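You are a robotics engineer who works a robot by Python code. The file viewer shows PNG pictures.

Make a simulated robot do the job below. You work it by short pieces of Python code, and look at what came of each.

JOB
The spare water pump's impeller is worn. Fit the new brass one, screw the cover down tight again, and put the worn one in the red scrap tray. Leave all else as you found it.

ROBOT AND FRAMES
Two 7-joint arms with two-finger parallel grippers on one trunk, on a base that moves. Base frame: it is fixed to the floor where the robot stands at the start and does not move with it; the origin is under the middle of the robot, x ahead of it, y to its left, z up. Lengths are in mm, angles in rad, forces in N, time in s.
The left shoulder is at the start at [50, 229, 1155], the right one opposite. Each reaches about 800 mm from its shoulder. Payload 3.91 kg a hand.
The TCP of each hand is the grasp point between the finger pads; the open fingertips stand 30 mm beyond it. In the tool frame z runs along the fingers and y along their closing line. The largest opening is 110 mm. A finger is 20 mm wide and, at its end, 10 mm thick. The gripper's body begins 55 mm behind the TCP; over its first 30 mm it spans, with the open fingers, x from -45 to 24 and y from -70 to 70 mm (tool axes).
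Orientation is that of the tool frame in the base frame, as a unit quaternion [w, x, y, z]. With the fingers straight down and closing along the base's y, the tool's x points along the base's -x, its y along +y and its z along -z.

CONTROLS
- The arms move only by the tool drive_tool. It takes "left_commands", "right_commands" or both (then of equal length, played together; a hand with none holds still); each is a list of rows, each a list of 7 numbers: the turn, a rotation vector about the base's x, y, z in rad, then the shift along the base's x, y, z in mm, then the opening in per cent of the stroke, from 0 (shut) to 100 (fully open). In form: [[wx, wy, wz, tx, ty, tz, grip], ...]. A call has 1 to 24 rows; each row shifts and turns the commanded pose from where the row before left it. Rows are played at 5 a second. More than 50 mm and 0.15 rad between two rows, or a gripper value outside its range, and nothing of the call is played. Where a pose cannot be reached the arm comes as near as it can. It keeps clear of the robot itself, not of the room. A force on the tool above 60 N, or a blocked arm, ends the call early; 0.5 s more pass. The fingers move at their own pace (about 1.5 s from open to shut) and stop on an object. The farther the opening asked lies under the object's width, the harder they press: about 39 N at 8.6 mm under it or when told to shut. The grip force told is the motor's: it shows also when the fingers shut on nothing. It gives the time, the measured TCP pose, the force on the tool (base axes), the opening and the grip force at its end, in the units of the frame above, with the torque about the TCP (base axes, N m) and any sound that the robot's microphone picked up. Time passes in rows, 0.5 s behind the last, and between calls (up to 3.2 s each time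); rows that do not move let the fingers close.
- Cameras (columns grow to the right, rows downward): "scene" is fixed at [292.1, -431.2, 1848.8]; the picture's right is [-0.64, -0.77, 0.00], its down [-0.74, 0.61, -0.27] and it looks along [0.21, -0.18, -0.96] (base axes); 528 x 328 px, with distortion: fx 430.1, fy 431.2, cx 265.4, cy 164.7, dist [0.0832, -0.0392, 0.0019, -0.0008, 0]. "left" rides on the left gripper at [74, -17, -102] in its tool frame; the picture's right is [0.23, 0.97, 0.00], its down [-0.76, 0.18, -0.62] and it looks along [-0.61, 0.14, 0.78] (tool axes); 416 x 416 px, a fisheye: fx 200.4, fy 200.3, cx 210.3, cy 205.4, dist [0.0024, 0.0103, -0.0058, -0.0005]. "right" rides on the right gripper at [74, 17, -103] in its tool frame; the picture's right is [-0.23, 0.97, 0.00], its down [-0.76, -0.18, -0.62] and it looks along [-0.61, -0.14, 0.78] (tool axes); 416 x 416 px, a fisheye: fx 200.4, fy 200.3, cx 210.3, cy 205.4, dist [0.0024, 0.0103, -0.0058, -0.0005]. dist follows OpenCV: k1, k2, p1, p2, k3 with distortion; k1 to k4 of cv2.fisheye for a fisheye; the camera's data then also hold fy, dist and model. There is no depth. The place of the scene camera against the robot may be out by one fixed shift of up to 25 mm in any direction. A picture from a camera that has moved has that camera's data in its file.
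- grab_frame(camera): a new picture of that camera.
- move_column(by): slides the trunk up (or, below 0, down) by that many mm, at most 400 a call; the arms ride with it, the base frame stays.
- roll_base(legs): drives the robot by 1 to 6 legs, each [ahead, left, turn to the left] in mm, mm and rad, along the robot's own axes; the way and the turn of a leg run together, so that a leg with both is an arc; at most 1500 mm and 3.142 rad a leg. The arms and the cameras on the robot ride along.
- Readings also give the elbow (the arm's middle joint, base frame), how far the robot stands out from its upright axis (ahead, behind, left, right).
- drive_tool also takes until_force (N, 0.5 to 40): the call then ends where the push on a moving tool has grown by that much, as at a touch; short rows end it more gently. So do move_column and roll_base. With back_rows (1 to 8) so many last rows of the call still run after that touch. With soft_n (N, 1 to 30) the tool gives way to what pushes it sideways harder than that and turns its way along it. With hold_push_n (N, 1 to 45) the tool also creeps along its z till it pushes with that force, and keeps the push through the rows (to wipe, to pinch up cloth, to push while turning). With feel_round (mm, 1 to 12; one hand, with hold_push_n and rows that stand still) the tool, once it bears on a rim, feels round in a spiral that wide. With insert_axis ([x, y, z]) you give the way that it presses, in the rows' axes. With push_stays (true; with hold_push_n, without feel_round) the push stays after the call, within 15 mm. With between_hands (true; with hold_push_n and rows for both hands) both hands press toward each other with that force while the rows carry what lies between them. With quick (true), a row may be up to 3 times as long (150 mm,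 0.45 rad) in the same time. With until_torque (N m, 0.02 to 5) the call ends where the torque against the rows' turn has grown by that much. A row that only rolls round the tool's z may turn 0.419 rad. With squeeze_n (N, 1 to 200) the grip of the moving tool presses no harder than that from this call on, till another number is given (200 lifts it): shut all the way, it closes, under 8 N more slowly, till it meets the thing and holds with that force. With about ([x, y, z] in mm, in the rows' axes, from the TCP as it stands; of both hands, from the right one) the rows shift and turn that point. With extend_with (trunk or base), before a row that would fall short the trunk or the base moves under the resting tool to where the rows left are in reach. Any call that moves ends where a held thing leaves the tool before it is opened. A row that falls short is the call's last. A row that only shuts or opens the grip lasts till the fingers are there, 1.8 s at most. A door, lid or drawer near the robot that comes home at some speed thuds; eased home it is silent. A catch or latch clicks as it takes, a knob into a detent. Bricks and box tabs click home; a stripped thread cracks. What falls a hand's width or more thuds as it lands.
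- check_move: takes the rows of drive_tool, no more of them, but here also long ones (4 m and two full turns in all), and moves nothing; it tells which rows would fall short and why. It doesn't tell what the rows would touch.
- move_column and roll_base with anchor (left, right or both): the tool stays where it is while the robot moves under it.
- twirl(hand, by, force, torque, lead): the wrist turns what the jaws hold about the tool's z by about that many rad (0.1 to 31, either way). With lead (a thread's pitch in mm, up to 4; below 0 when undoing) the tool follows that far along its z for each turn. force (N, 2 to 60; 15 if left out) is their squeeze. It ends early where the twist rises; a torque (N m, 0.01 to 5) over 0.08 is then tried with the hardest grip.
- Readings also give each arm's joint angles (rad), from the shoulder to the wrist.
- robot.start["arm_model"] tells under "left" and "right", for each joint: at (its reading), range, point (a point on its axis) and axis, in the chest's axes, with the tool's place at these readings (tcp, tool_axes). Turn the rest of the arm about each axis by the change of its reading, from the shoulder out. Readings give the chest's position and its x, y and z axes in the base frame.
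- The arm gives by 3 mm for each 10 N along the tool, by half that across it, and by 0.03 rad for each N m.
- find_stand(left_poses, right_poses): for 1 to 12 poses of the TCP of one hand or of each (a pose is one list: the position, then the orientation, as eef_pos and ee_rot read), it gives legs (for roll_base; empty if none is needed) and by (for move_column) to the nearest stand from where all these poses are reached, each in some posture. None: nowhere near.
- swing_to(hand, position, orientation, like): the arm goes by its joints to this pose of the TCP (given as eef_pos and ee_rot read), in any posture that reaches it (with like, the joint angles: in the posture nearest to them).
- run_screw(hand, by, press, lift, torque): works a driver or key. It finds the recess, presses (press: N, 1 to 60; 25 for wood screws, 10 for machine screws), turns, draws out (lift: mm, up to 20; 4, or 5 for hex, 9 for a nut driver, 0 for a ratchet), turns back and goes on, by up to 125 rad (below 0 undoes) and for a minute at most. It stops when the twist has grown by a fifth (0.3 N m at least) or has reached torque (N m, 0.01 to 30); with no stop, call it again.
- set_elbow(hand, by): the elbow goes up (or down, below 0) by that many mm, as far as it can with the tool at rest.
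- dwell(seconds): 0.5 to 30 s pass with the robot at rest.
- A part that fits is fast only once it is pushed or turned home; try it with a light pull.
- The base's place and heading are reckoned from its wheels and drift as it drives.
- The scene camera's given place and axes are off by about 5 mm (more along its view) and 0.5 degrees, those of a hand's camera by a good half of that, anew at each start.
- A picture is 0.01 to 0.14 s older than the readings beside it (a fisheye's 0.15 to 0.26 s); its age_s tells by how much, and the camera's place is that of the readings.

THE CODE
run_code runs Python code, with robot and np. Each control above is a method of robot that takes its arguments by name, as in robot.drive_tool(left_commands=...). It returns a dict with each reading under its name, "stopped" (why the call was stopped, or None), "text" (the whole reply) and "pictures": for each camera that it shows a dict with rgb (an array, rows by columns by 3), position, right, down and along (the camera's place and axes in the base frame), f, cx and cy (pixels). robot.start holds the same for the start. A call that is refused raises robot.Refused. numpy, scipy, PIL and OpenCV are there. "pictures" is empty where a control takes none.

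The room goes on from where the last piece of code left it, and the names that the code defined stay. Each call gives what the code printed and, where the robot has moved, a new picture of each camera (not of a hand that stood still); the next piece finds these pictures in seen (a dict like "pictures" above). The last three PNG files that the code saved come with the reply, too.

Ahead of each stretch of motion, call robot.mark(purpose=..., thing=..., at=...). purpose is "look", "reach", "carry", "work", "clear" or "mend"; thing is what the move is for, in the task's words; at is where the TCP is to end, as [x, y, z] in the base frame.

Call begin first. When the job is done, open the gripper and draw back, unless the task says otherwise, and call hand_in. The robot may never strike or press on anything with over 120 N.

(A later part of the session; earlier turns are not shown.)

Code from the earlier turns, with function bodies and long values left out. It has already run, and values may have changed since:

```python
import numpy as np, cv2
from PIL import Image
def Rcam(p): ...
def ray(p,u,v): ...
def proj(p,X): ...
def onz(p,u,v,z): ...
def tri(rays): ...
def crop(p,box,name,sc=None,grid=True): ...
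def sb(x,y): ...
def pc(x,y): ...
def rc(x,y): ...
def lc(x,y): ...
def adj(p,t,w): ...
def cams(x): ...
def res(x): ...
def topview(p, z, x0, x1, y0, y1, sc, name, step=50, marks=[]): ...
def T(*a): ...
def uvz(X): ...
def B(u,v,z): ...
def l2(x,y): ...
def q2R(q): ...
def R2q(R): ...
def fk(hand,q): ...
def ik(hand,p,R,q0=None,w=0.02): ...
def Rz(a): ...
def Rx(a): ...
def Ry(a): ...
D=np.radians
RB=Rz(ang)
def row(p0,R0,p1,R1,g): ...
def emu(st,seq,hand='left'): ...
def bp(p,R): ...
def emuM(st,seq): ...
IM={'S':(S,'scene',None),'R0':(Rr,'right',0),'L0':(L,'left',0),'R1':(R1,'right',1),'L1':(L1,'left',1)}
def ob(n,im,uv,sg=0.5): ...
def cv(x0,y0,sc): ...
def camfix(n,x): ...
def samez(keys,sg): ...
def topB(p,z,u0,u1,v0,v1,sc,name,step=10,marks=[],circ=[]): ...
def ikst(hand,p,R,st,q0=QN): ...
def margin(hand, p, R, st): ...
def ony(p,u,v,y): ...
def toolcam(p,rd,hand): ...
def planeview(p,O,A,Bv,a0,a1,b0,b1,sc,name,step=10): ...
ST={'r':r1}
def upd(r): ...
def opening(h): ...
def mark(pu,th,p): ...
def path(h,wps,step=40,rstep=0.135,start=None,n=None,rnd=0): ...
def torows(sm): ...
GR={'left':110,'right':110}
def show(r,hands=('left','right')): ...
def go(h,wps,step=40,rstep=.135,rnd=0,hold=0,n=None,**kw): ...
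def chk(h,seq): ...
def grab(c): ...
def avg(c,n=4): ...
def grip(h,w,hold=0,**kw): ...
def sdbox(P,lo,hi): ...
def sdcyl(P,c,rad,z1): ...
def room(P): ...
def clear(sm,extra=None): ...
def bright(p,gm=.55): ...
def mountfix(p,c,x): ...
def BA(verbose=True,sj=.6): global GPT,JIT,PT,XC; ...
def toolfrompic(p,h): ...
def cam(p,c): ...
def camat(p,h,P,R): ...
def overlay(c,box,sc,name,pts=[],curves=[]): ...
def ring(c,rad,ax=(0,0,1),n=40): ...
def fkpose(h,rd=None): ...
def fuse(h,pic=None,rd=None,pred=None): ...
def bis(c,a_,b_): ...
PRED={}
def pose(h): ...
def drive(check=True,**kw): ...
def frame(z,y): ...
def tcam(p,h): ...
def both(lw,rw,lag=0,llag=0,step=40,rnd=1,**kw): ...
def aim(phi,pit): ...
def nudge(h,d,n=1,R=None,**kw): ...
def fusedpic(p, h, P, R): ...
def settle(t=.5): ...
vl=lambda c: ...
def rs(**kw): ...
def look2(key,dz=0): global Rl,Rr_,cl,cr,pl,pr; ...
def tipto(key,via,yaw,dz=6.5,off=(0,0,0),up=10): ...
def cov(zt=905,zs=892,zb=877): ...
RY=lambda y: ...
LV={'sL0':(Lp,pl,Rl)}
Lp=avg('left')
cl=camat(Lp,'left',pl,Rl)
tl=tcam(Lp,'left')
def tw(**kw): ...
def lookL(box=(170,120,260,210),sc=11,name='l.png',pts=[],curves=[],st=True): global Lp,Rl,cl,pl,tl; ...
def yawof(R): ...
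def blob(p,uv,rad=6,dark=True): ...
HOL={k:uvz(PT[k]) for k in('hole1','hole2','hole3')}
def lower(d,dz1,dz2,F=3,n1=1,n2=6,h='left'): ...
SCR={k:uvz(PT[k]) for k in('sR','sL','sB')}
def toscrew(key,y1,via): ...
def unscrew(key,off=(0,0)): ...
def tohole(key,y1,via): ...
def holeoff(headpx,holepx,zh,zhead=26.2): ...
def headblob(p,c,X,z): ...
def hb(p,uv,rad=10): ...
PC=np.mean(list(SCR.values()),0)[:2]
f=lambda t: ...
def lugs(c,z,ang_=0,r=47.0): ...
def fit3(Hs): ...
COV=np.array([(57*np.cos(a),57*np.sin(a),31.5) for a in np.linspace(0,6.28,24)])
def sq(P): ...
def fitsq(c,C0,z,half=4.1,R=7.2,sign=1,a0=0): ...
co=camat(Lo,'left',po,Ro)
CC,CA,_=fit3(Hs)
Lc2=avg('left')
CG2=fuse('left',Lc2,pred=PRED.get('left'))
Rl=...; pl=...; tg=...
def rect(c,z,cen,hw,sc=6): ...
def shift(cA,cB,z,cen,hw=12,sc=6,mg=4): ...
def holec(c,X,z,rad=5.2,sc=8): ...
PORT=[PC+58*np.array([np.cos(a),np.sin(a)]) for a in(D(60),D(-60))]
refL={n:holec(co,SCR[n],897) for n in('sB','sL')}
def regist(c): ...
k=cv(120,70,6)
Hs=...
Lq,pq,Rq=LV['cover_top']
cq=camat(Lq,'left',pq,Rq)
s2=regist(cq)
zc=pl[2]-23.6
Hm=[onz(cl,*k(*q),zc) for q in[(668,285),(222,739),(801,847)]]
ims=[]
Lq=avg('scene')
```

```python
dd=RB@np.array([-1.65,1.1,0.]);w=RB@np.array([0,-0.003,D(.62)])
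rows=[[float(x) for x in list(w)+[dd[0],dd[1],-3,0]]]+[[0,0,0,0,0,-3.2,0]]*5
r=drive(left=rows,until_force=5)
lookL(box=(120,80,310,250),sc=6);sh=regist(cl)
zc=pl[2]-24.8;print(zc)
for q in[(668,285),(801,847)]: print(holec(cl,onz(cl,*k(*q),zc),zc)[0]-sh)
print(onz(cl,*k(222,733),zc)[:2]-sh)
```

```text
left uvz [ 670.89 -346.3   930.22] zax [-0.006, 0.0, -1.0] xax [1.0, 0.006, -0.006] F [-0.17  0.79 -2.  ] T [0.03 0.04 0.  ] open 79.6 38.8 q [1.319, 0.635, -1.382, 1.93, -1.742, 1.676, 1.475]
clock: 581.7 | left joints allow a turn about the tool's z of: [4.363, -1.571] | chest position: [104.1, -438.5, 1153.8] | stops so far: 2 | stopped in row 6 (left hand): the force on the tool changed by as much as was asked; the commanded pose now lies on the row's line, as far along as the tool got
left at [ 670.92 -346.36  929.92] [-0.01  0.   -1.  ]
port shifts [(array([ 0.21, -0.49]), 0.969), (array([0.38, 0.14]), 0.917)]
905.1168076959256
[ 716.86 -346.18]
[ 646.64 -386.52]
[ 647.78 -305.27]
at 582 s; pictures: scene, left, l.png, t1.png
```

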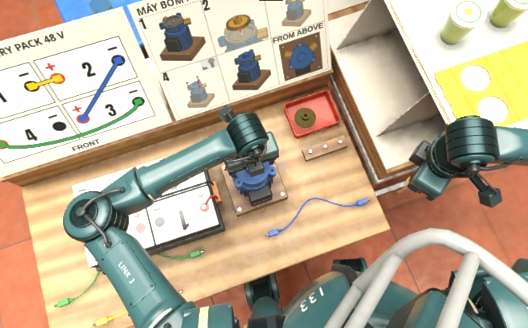

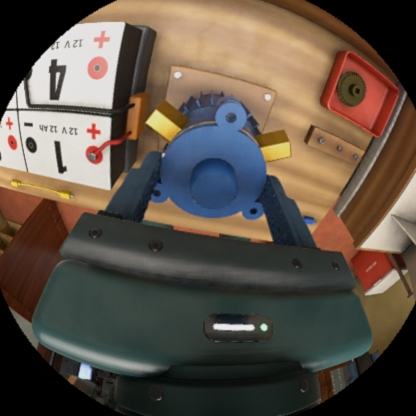

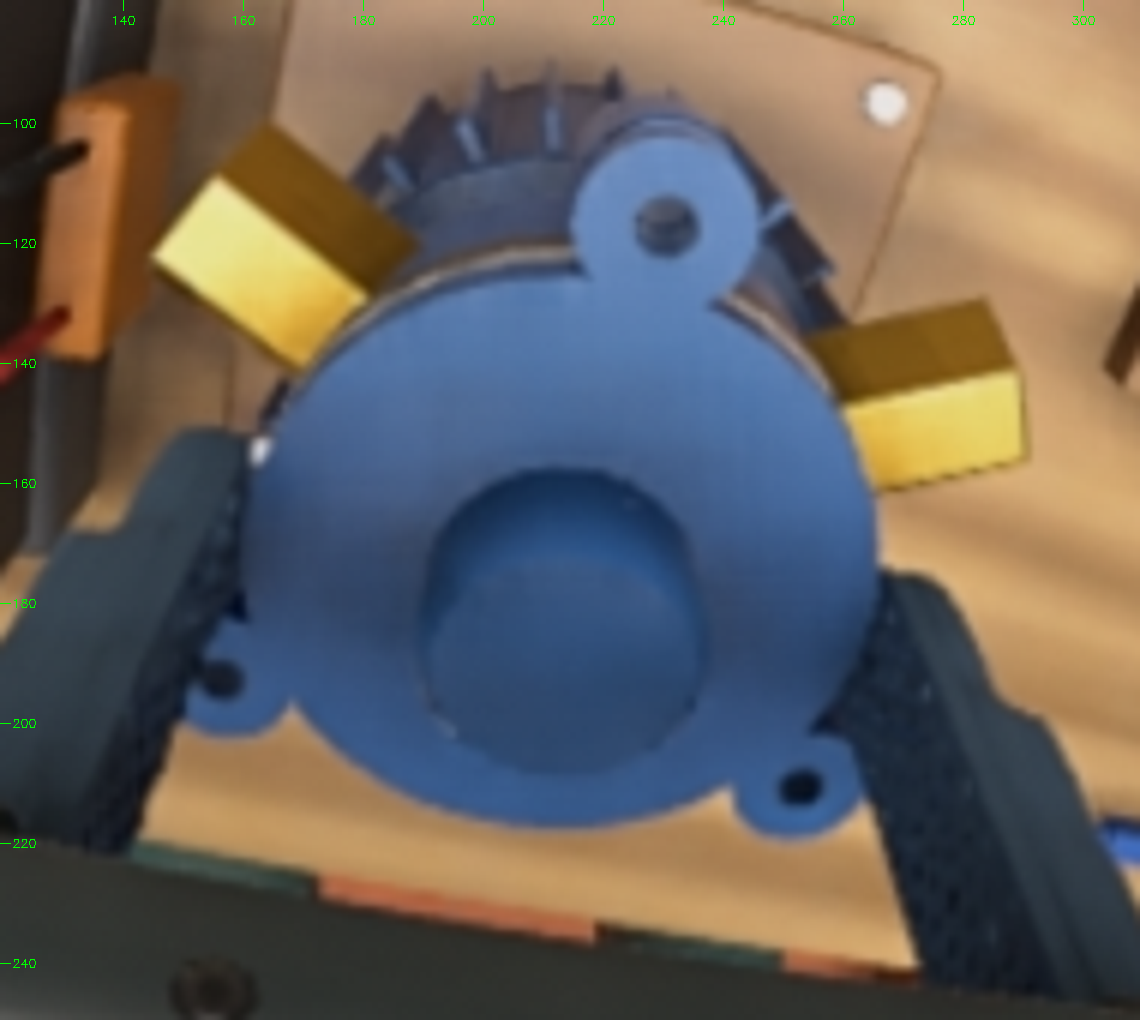

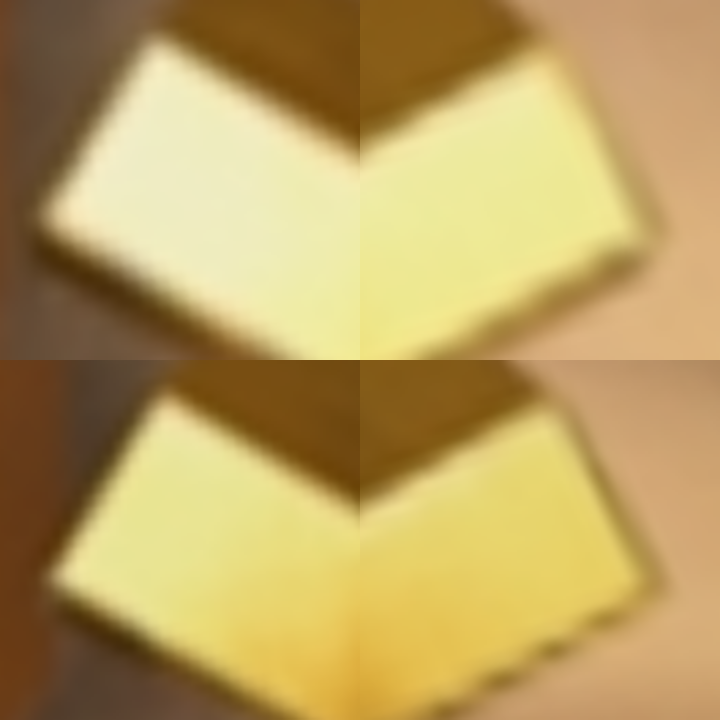

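```python
mark('work','pump cover',pl+[1.1,.1,0])
dd=RB@np.array([1.1,.1,0.]);r=drive(left=[[0,0,0,float(dd[0]),float(dd[1]),0,0]])
lookL(box=(120,80,310,250),sc=6);sh=regist(cl)
zc=pl[2]-24.8;print(zc)
for q in[(668,285),(801,847)]: print(holec(cl,onz(cl,*k(*q),zc),zc)[0]-sh)
print(onz(cl,*k(222,735),zc)[:2]-sh)
```

```text
left uvz [ 672.06 -345.55  930.39] zax [-0.006, 0.0, -1.0] xax [1.0, 0.005, -0.006] F [-0.38  0.18 -2.4 ] T [0.03 0.01 0.01] open 79.6 38.9 q [1.319, 0.635, -1.382, 1.927, -1.742, 1.676, 1.47]
clock: 582.7 | left joints allow a turn about the tool's z of: [4.363, -1.571] | chest position: [104.2, -438.5, 1153.8] | stops so far: 2
left at [ 672.62 -345.54  930.16] [-0.01  0.   -1.  ]
port shifts [(array([ 0.35, -0.11]), 0.963), (array([0.81, 0.01]), 0.899)]
905.3559731569528
[ 718.3  -345.48]
[ 648.08 -385.87]
[ 648.84 -304.62]
at 583 s; pictures: scene, l.png, t1.png
```

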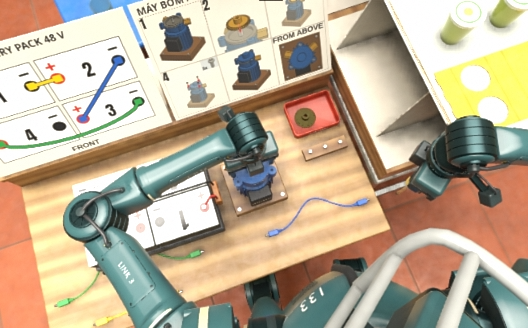

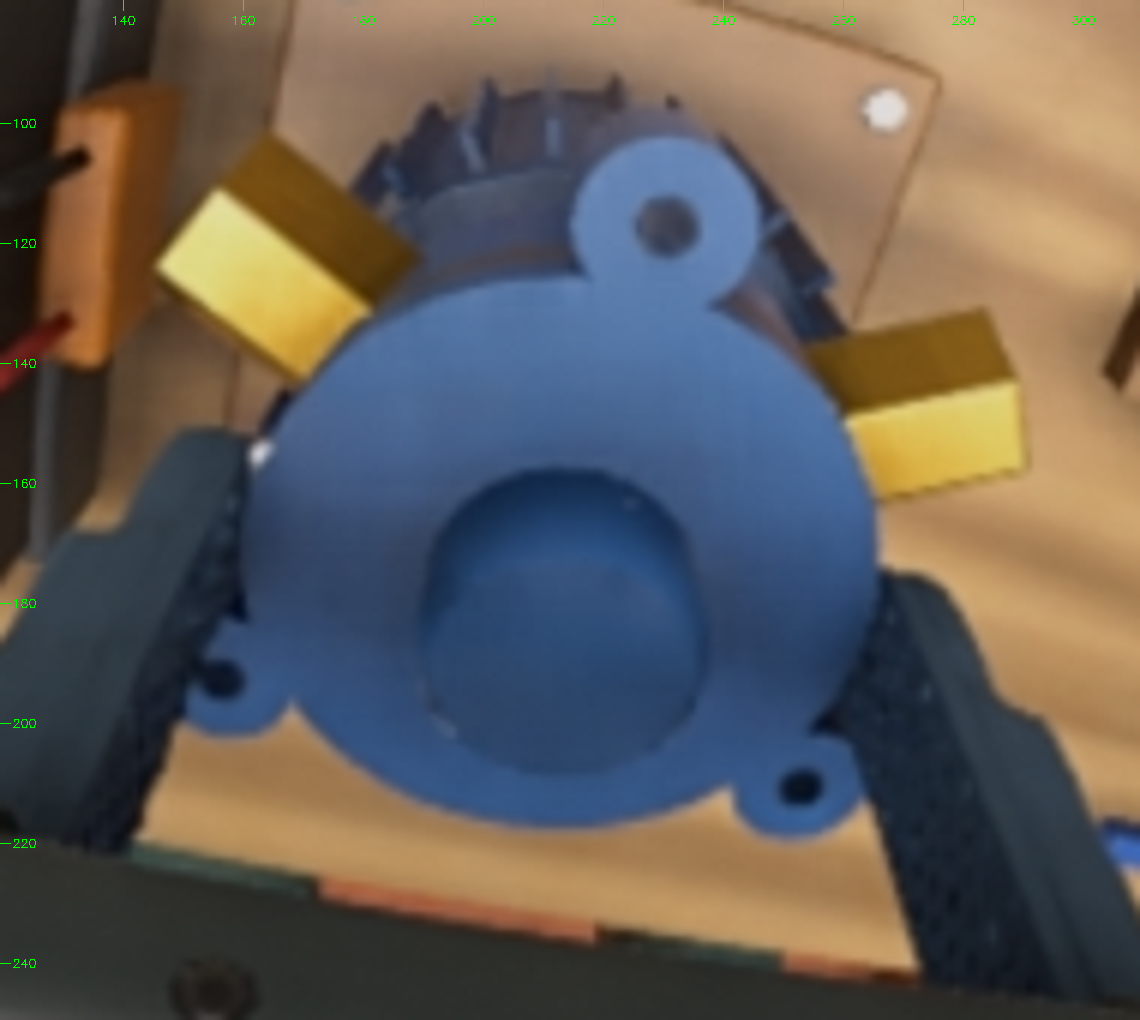

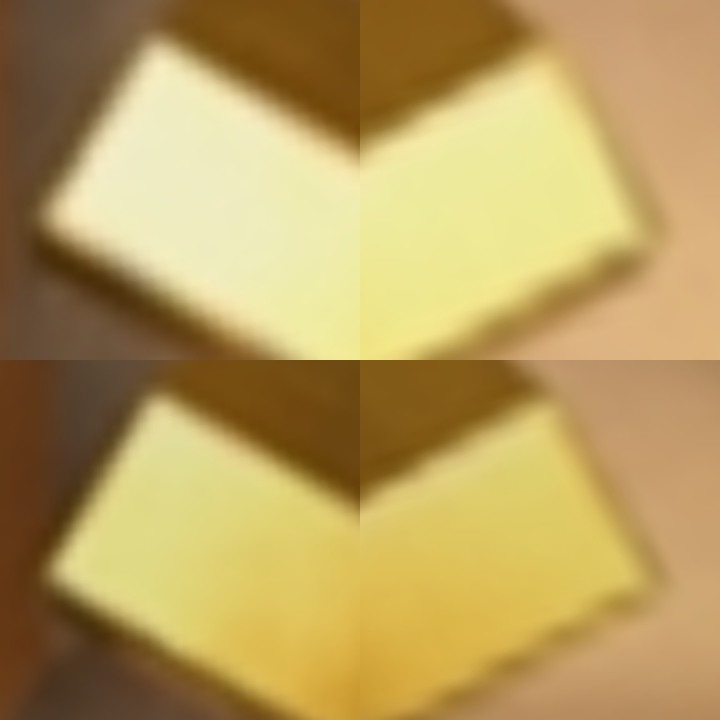

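```python
dd=RB@np.array([-.15,-.6,0.]);r=drive(left=[[0,0,0,float(dd[0]),float(dd[1]),-.3,0]])
lookL(box=(120,80,310,250),sc=6);sh=regist(cl)
zc=pl[2]-24.8;print(zc)
for q in[(668,285),(801,847)]: print(holec(cl,onz(cl,*k(*q),zc),zc)[0]-sh)
print(onz(cl,*k(222,737),zc)[:2]-sh)
```

```text
left uvz [ 672.03 -345.92  929.88] zax [-0.006, 0.001, -1.0] xax [1.0, 0.006, -0.006] F [-0.33 -0.86 -4.1 ] T [ 0.   -0.01  0.01] open 79.6 38.5 q [1.319, 0.634, -1.382, 1.925, -1.742, 1.676, 1.471]
clock: 583.7 | left joints allow a turn about the tool's z of: [4.363, -1.571] | chest position: [104.2, -438.5, 1153.8] | stops so far: 2
left at [ 672.04 -346.43  930.09] [-0.01  0.   -1.  ]
port shifts [(array([ 0.  , -0.17]), 0.969), (array([0.34, 0.23]), 0.895)]
905.289025106431
[ 718.15 -346.48]
[ 647.87 -386.82]
[ 648.35 -305.6 ]
at 584 s; pictures: scene, l.png, t1.png
```

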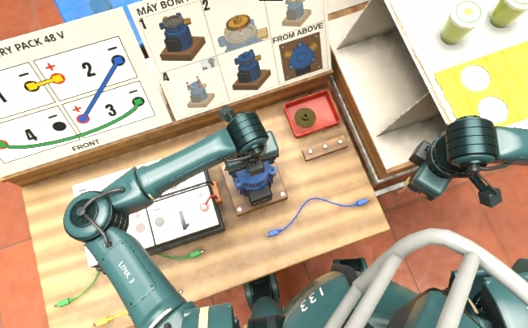

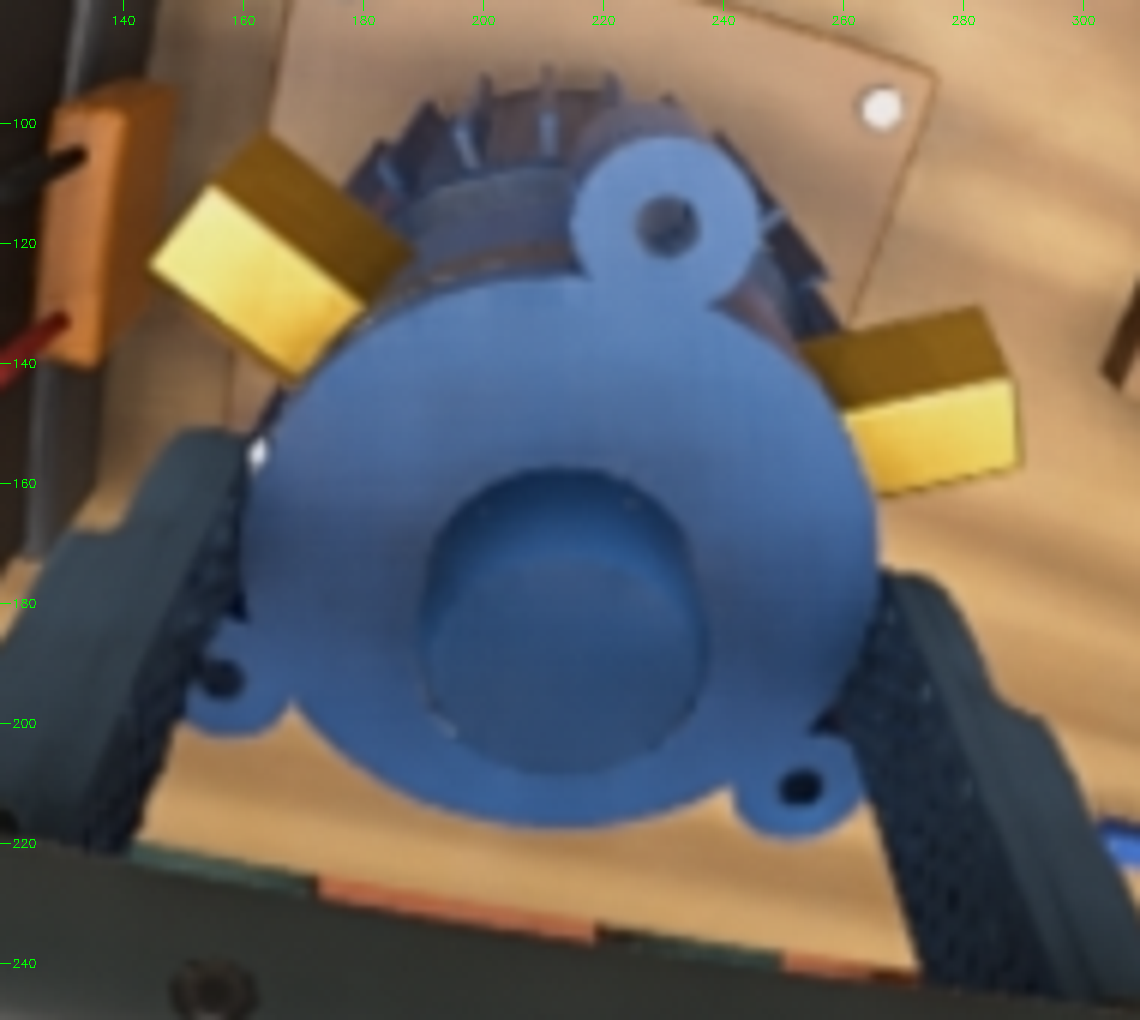

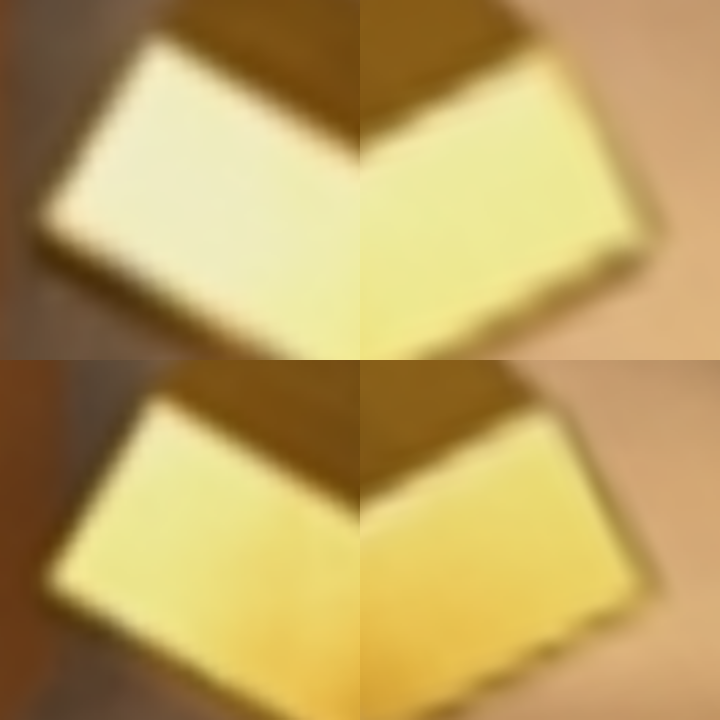

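```python
mark('clear','pump cover',pl+[0,0,35])
r=drive(check=False,left=[[0,0,0,0,0,-.8,0],[0]*6+[92/1.1]])
lookL(box=(120,80,310,250),sc=6);sh=regist(cl)
for n in SCR: print(n,holec(cl,SCR[n],905)[0]-sh)
cB=cam(IM['B1'][0],'left');ims=[]
for c_ in [cB]+[camat(LV[n][0],'left',*LV[n][1:]) for n in('block_from_cover2',)]:
    ims.append(topview(c_,755.8,672,720,-622,-492,9,None,0))
Lq,pq,Rq=LV['block_from_cover2'];c2=camat(Lq,'left',pq,Rq)
for n in HOL:
    q=hb(Lq,proj(c2,HOL[n]+[0,0,7.5])[0],11);print(n,onz(c2,*q,763),HOL[n])
Image.fromarray(np.vstack(ims)).save('t2.png')
```

```text
left uvz [ 671.24 -346.24  929.28] zax [0.0, -0.002, -1.0] xax [1.0, 0.004, 0.0] F [0.79 0.17 0.2 ] T [-0.04  0.02 -0.01] open 91.5 0.0 q [1.318, 0.637, -1.384, 1.937, -1.752, 1.67, 1.477]
clock: 584.9 | left joints allow a turn about the tool's z of: [4.363, -1.571] | chest position: [104.1, -438.5, 1153.9] | stops so far: 2
left at [ 670.97 -346.15  928.94] [ 0. -0. -1.]
port shifts [(array([ 0.08, -0.31]), 0.964), (array([0.52, 0.21]), 0.88)]
sR [ 647.72 -386.74]
sL [ 647.86 -305.38]
sB [ 718.14 -346.47]
hole1 [ 696.43 -512.02  763.  ] [ 696.1  -514.41  755.74]
hole2 [ 696.04 -554.76  763.  ] [ 695.09 -556.05  755.84]
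hole3 [ 694.71 -596.88  763.  ] [ 694.63 -598.08  755.83]
at 585 s; pictures: scene, left, l.png, t1.png, t2.png
```

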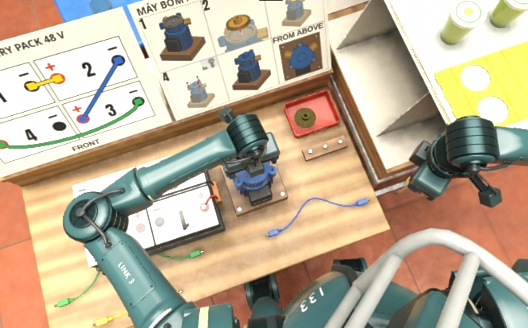

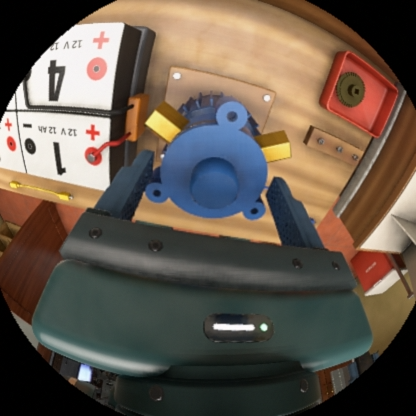

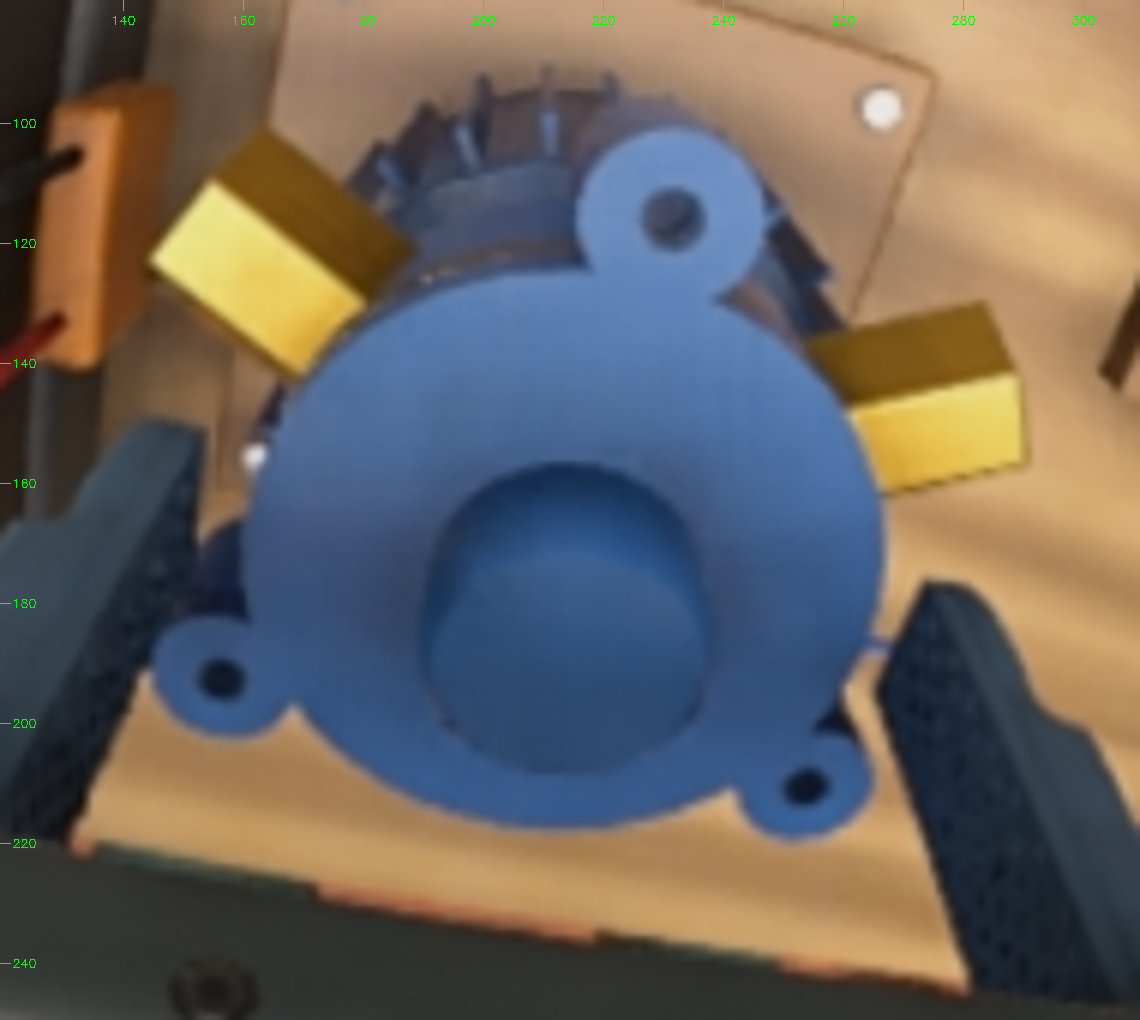

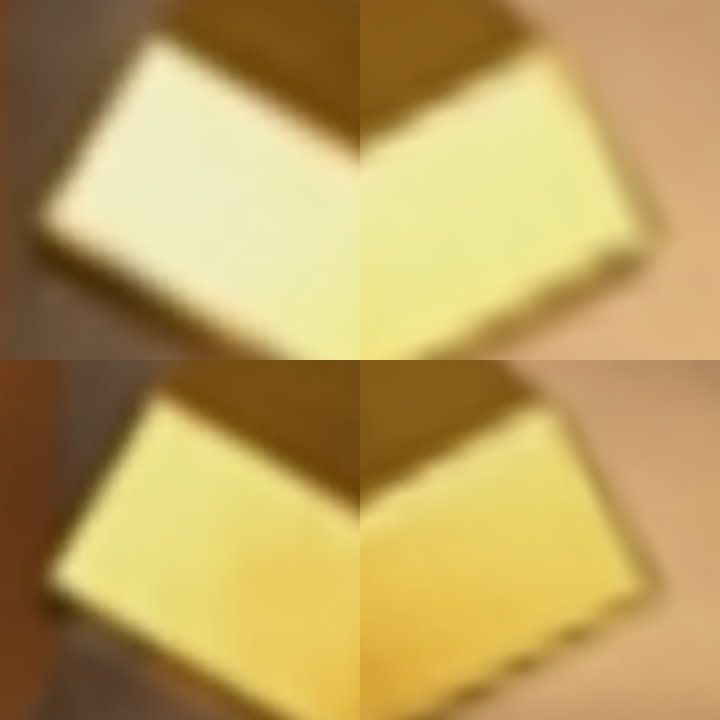

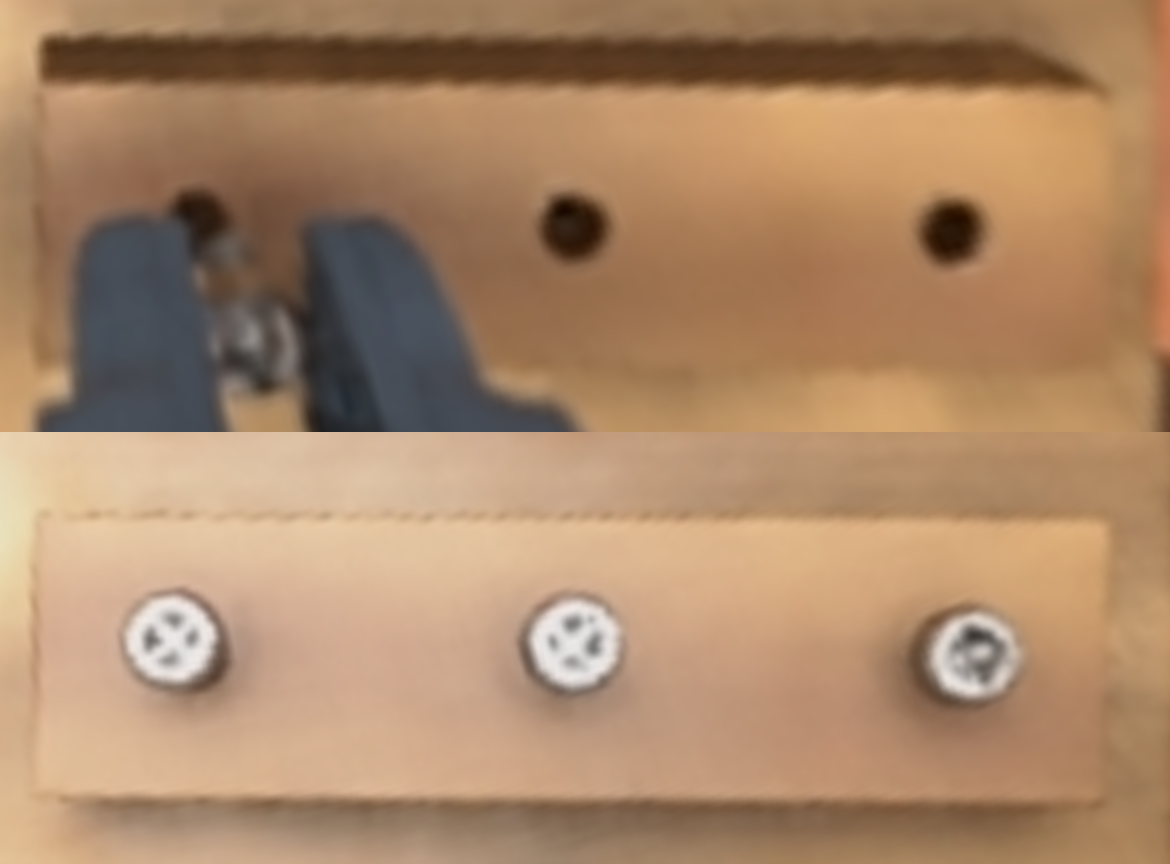

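```python
print(pose('left'),pose('right'),GR,SCR,HOL)
```

```text
(array([ 671.13, -345.89,  928.96]), array([[ 1.,  0., -0.],
       [ 0., -1., -0.],
       [-0.,  0., -1.]])) (array([ 500.27, -629.14, 1065.82]), array([[-0.82, -0.57, -0.  ],
       [-0.57,  0.82, -0.  ],
       [ 0.  , -0.  , -1.  ]])) {'left': 92.0, 'right': 0.0} {'sR': array([ 647.94, -386.92,  909.08]), 'sL': array([ 648.49, -305.88,  909.09]), 'sB': array([ 718.62, -346.72,  909.03])} {'hole1': array([ 696.1 , -514.41,  755.74]), 'hole2': array([ 695.09, -556.05,  755.84]), 'hole3': array([ 694.63, -598.08,  755.83])}
at 585 s; pictures: none, as the robot has not moved
```

```python
for k in ['scene','left']:
    p=robot.grab_frame(camera=k)['pictures'][k]
    Image.fromarray(p['rgb']).resize((p['rgb'].shape[1]*2,p['rgb'].shape[0]*2),Image.BICUBIC).save(k+'_now.png')
print(ST['r']['text'])
```

```text
clock: 585.4
left_eef_pos: [516.7, -550.0, 928.9]
left_ee_rot: [0.002, 0.986, -0.168, 0.0]
left_contact_force: [-0.7, -0.6, -0.8]
left_mean force: [0.28, -0.36, 0.2]
left_ft_torque: [-0.01, 0.01, 0.01]
left_opening: 91.5
left_finger_force: 0.1
left_joint angles: [1.316, 0.639, -1.384, 1.937, -1.752, 1.67, 1.477]
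left_elbow: [571.7, -254.5, 1092.4]
right_eef_pos: [262.3, -759.7, 1066.1]
right_ee_rot: [-0.001, -0.133, 0.991, -0.001]
right_contact_force: [-1.1, 0.8, -0.9]
right_mean force: [0.21, -0.01, -0.92]
right_ft_torque: [-0.01, -0.01, 0.01]
right_opening: 29.1
right_finger_force: 38.8
right_joint angles: [1.707, 0.99, -1.295, 2.346, -1.239, 1.792, -2.548]
right_elbow: [60.5, -971.7, 1183.6]
trunk travel left (down, up): [-374.0, 129.0]
robot x, y, heading: [104.7, -442.1, -0.538]
stands out: [506.0, 295.0, 460.0, 541.0]
chest position: [104.0, -438.4, 1153.8]
chest axes: [[0.856, -0.5169, 0.0], [0.5169, 0.856, 0.0], [0.0, 0.0, 1.0]]
stops so far: 2
at 585 s; pictures: scene_now.png, left_now.png
```

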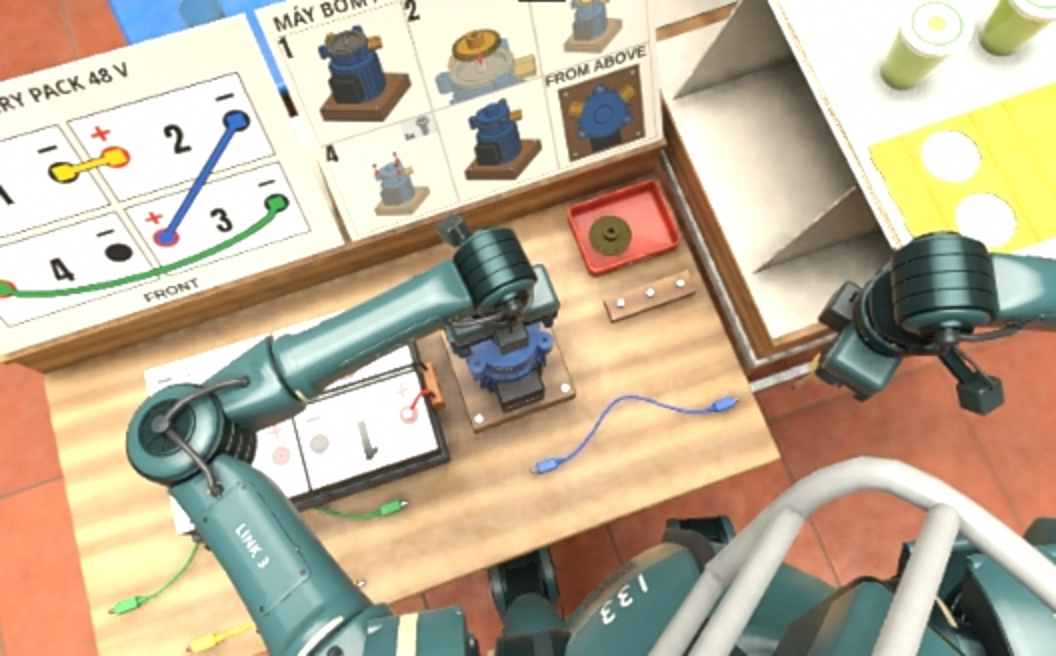

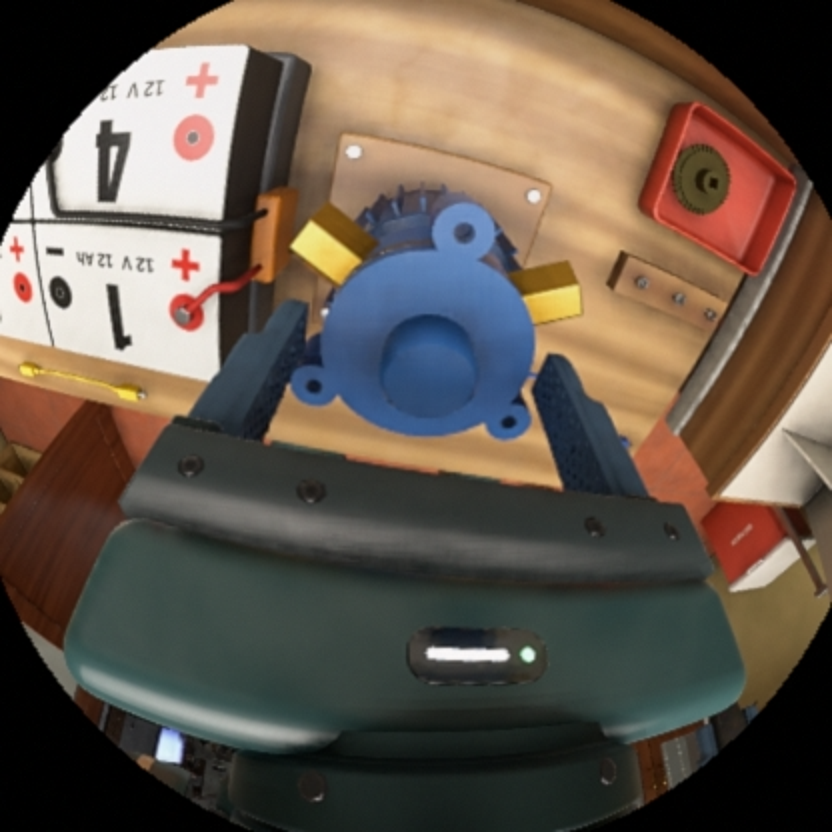

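```python
print([(j['range']) for j in robot.start['arm_model']['left']['joints']] if isinstance(robot.start['arm_model']['left'],dict) and 'joints' in robot.start['arm_model']['left'] else robot.start['arm_model']['left'])
HEAD={'hole1':np.array([696.4,-512.0,763.]),'hole2':np.array([696.0,-554.8,763.]),'hole3':np.array([694.7,-596.9,763.])}
pl,Rl=pose('left');R=RY(180)
tg=np.array([696.3,-512.5,803.])
lw=[(pl+[0,0,36],R,92),(pl+[5,-50,46],R,70),(np.array([692,-480,935.]),R,35),(tg+[0,0,55],R,17.5),(tg,R,17.5)]
sm=path('left',lw,step=38,rnd=1)
print(clear(sm[1:]))
for s in sm: print(s[0].round(1),round(s[2],1))
print(robot.check_move(left_commands=torows(sm))['text'])
```

```text
{'at': [1.73346, 0.24609, -1.35525, 1.83905, -1.34879, 1.77151, -1.50936], 'range': [[-1.15192, 2.96706], [-0.40143, 2.56563], [-2.56563, 2.56563], [0.03491, 2.51327], [-2.86234, 2.86234], [-2.00713, 2.00713], [-3.00197, 3.00197]], 'point': [[50.0, 164.6, 0.0], [50.0, 229.0, 0.0], [139.0, 251.7, 14.6], [350.7, 285.6, 53.7], [364.4, 191.3, 77.2], [352.0, -8.2, 117.8], [352.1, -8.2, 62.8]], 'axis': [[0.0, -1.0, 0.0], [-0.162, 0.0, 0.9868], [-0.9571, -0.2436, -0.1571], [0.2097, -0.2075, -0.9555], [0.0606, 0.9781, -0.1991], [0.9981, -0.0614, 0.0019], [-0.0019, -0.0002, 1.0]], 'slides': [False, False, False, False, False, False, False], 'tcp': [352.4, -8.2, -72.2], 'tool_axes': [[-1.0, 0.0, -0.0019], [0.0, 1.0, 0.0002], [0.0019, 0.0002, -1.0]]}
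{('hand', 'pump'): (np.float64(6.6), 0), ('hand', 'port'): (np.float64(22.4), 4), ('hand', 'table'): (np.float64(32.0), 9)}
[ 671.1 -345.9  929. ] 92.0
[ 671.6 -350.1  947.7] 92.0
[ 673.3 -367.3  964.4] 84.5
[ 677.  -396.7  969. ] 69.3
[ 682.4 -429.2  959.2] 56.2
[ 688.  -459.1  942.3] 43.0
[ 692.1 -482.8  919.4] 32.1
[ 694.5 -499.1  889.2] 24.6
[ 695.9 -509.2  855.7] 17.5
[ 696.3 -512.5  825.2] 17.5
[ 696.3 -512.5  803. ] 17.5
every row is in reach
at 585 s; pictures: scene
```

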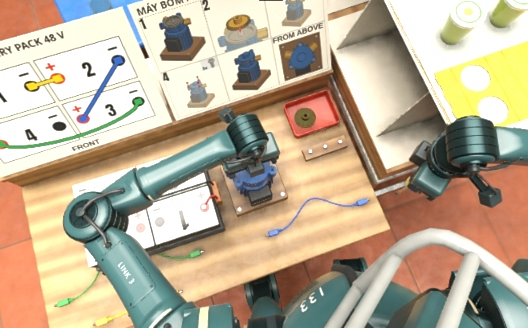

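```python
lw=[(pl+[0,0,44],R,92),(pl+[5,-50,48],R,70),(np.array([692,-480,935.]),R,35),(tg+[0,0,55],R,17.5),(tg,R,17.5)]
mark('reach','cover screw',(696.3,-512.5,789.5))
r=go('left',lw,step=38,rnd=1)
lookL(box=(170,130,260,220),pts=[HEAD['hole1'],HOL['hole1']])
```

```text
left uvz [ 696.74 -513.66  802.72] zax [-0.002, 0.004, -1.0] xax [1.0, -0.001, -0.002] F [-0.58  0.43 -0.7 ] T [-0.02  0.02  0.01] open 16.9 0.1 q [1.194, 0.047, -1.553, 1.199, -1.92, 1.442, 1.374]
clock: 587.9 | left joints allow a turn about the tool's z of: [4.363, -1.92] | chest position: [104.0, -438.4, 1153.9] | stops so far: 2
left at [ 696.65 -513.99  803.24] [-0.  0. -1.]
at 588 s; pictures: scene, left, l.png
```

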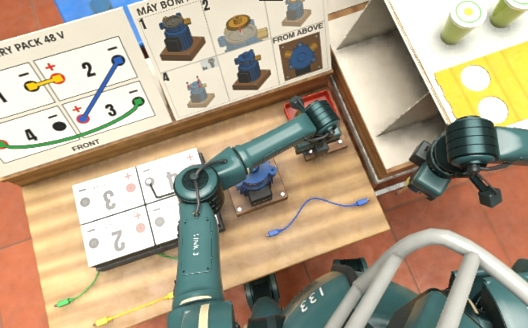

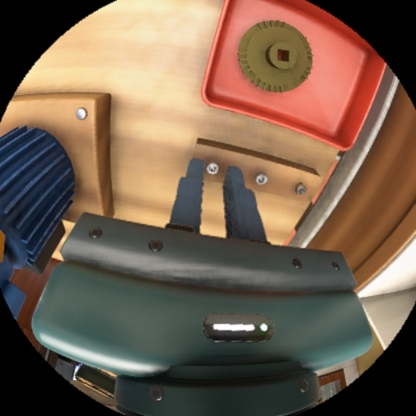

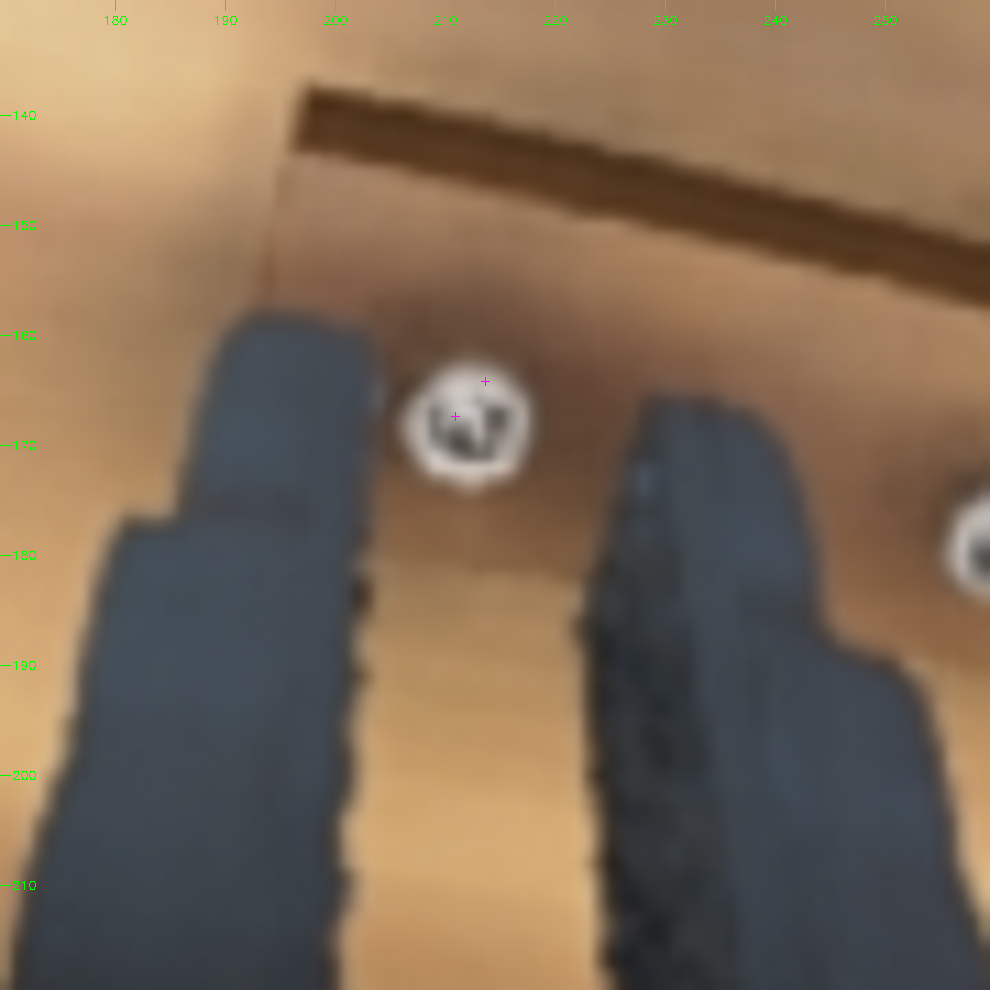

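```python
q=hb(Lp,(212,168),rad=8);print(q)
for z in (763,763.5,764.5): print(z,onz(cl,212.3,168.6,z),onz(cl,*q,z-1))
print(pl,Rl)
print(onz(tl,213.5,176.5,26))
for k,uv in (('hole2',(261,179)),('hole3',(301,189))):
    q=hb(Lp,uv,rad=8);print(k,q,onz(cl,*q,762.5))
crop(Lp,(245,160,320,210),'l2.png',sc=14)
```

```text
[212.14 168.31]
763 [ 695.52 -513.33  763.  ] [ 695.23 -513.27  762.  ]
763.5 [ 695.78 -513.27  763.5 ] [ 695.49 -513.21  762.5 ]
764.5 [ 696.3  -513.14  764.5 ] [ 696.01 -513.08  763.5 ]
[ 696.65 -513.99  803.24] [[ 1. -0. -0.]
 [-0. -1.  0.]
 [-0. -0. -1.]]
[ 0.04  0.01 26.  ]
hole2 [261.21 179.12] [ 695.36 -556.08  762.5 ]
hole3 [302.68 187.5 ] [ 697.22 -598.16  762.5 ]
at 588 s; pictures: l2.png
```

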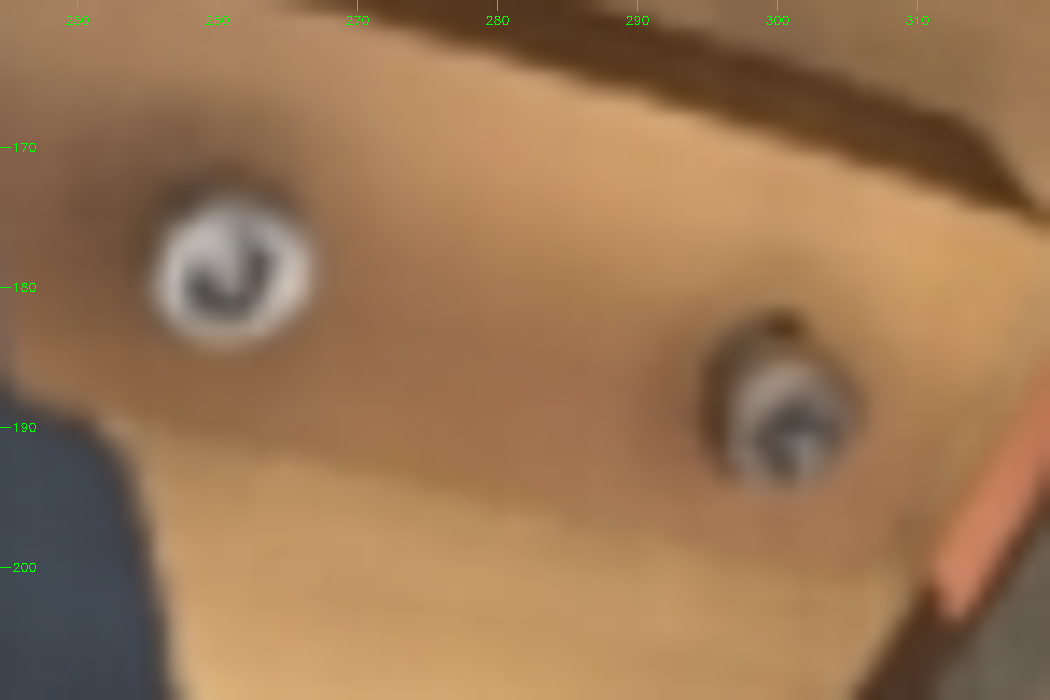

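```python
r=lower((-0.7,0.3),pl[2]-789.4-6,6,F=3,n1=1,n2=2)
r=grip('left',0,squeeze_n=20);GR['left']=0
lookL(box=(185,150,245,210),sc=16)
```

```text
left uvz [ 696.3  -512.8   789.69] zax [-0.002, 0.003, -1.0] xax [1.0, -0.003, -0.002] F [ 0.57  0.2  -0.1 ] T [0. 0. 0.] open 16.9 0.1 q [1.175, 0.045, -1.566, 1.183, -1.934, 1.417, 1.365]
clock: 589.6 | left joints allow a turn about the tool's z of: [4.363, -1.92] | chest position: [104.0, -438.4, 1153.8] | stops so far: 2
left uvz [ 696.41 -512.8   789.81] zax [-0.002, 0.003, -1.0] xax [1.0, -0.003, -0.002] F [ 0.1  -0.28  0.8 ] T [-0.06 -0.   -0.01] open 9.8 20.2 q [1.175, 0.045, -1.566, 1.183, -1.934, 1.415, 1.365]
clock: 590.3 | left_mean force: [-0.29, -0.51, 0.13] | right_mean force: [-0.11, 0.26, -0.66] | left joints allow a turn about the tool's z of: [4.363, -1.92] | chest position: [104.0, -438.4, 1153.8] | stops so far: 2
left at [ 696.39 -512.48  790.19] [-0.  0. -1.]
at 591 s; pictures: scene, left, l.png
```

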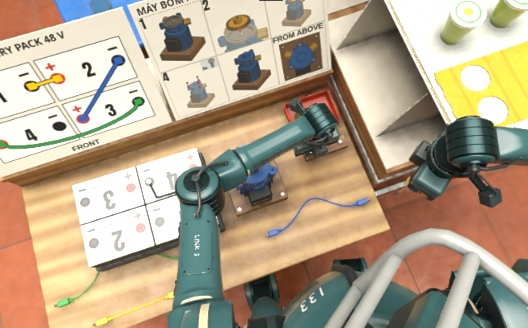

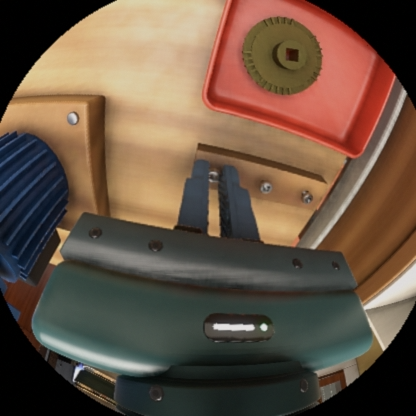

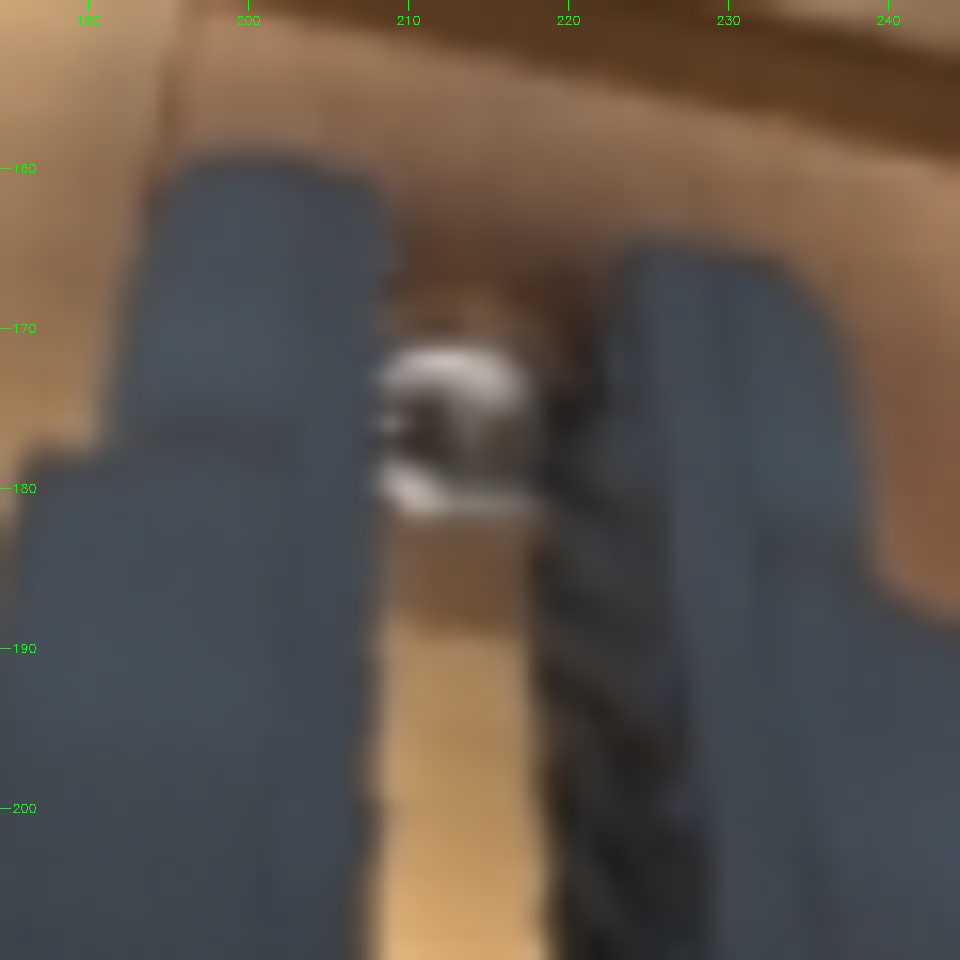

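```python
CH={'sR':np.array([647.7,-386.5,905.]),'sL':np.array([647.9,-305.2,905.]),'sB':np.array([718.1,-346.3,905.])}
def topump(key,y1,vias,run=True):
    pl,Rl=pose('left');y0=yawof(Rl);X=CH[key];tg=np.array([X[0],X[1],953.]);GR['left']=0
    f=lambda t:RY(y0+(y1-y0)*t)
    fr=np.linspace(.35,.85,len(vias))
    lw=[(pl+[0,0,60],f(.03),0)]+[(np.array(v,float),f(t),0) for v,t in zip(vias,fr)]+[(tg+[0,0,14],f(.98),0),(tg,f(1),0)]
    sm=path('left',lw,step=38,rnd=1)
    print(y0,clear(sm[1:],np.array([[0,0,42.]])),sm[1][0]-sm[0][0],robot.check_move(left_commands=torows(sm))['text'])
    if not run: return sm
    mark('carry','cover screw',(X[0],X[1],940))
    return go('left',lw,step=38,rnd=1,squeeze_n=20)
sm=topump('sL',250,[(680,-480,935),(652,-420,975),(647,-345,975)],run=False)
for s in sm: print(s[0].round(1))
```

```text
179.8091943017903 {('hand', 'table'): (np.float64(41.6), 0), ('hand', 'pump'): (np.float64(12.0), 11), ('hand', 'port'): (np.float64(30.0), 11), ('load', 'table'): (np.float64(29.6), 0), ('load', 'pump'): (np.float64(0.0), 11), ('load', 'port'): (np.float64(18.0), 11)} [ 0.    0.   22.82] every row is in reach
[ 696.4 -512.8  789.8]
[ 696.4 -512.8  812.6]
[ 695.2 -510.5  842.8]
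[ 691.6 -503.1  873.7]
[ 686.3 -492.6  902.1]
[ 679.6 -478.8  928. ]
[ 669.8 -458.2  948.7]
[ 659.4 -432.6  964.1]
[ 652.3 -404.1  972.8]
[ 649.  -373.2  974.8]
[ 647.7 -341.2  972.8]
[ 647.7 -316.1  965.7]
[ 647.9 -305.2  953. ]
at 591 s; pictures: scene
```

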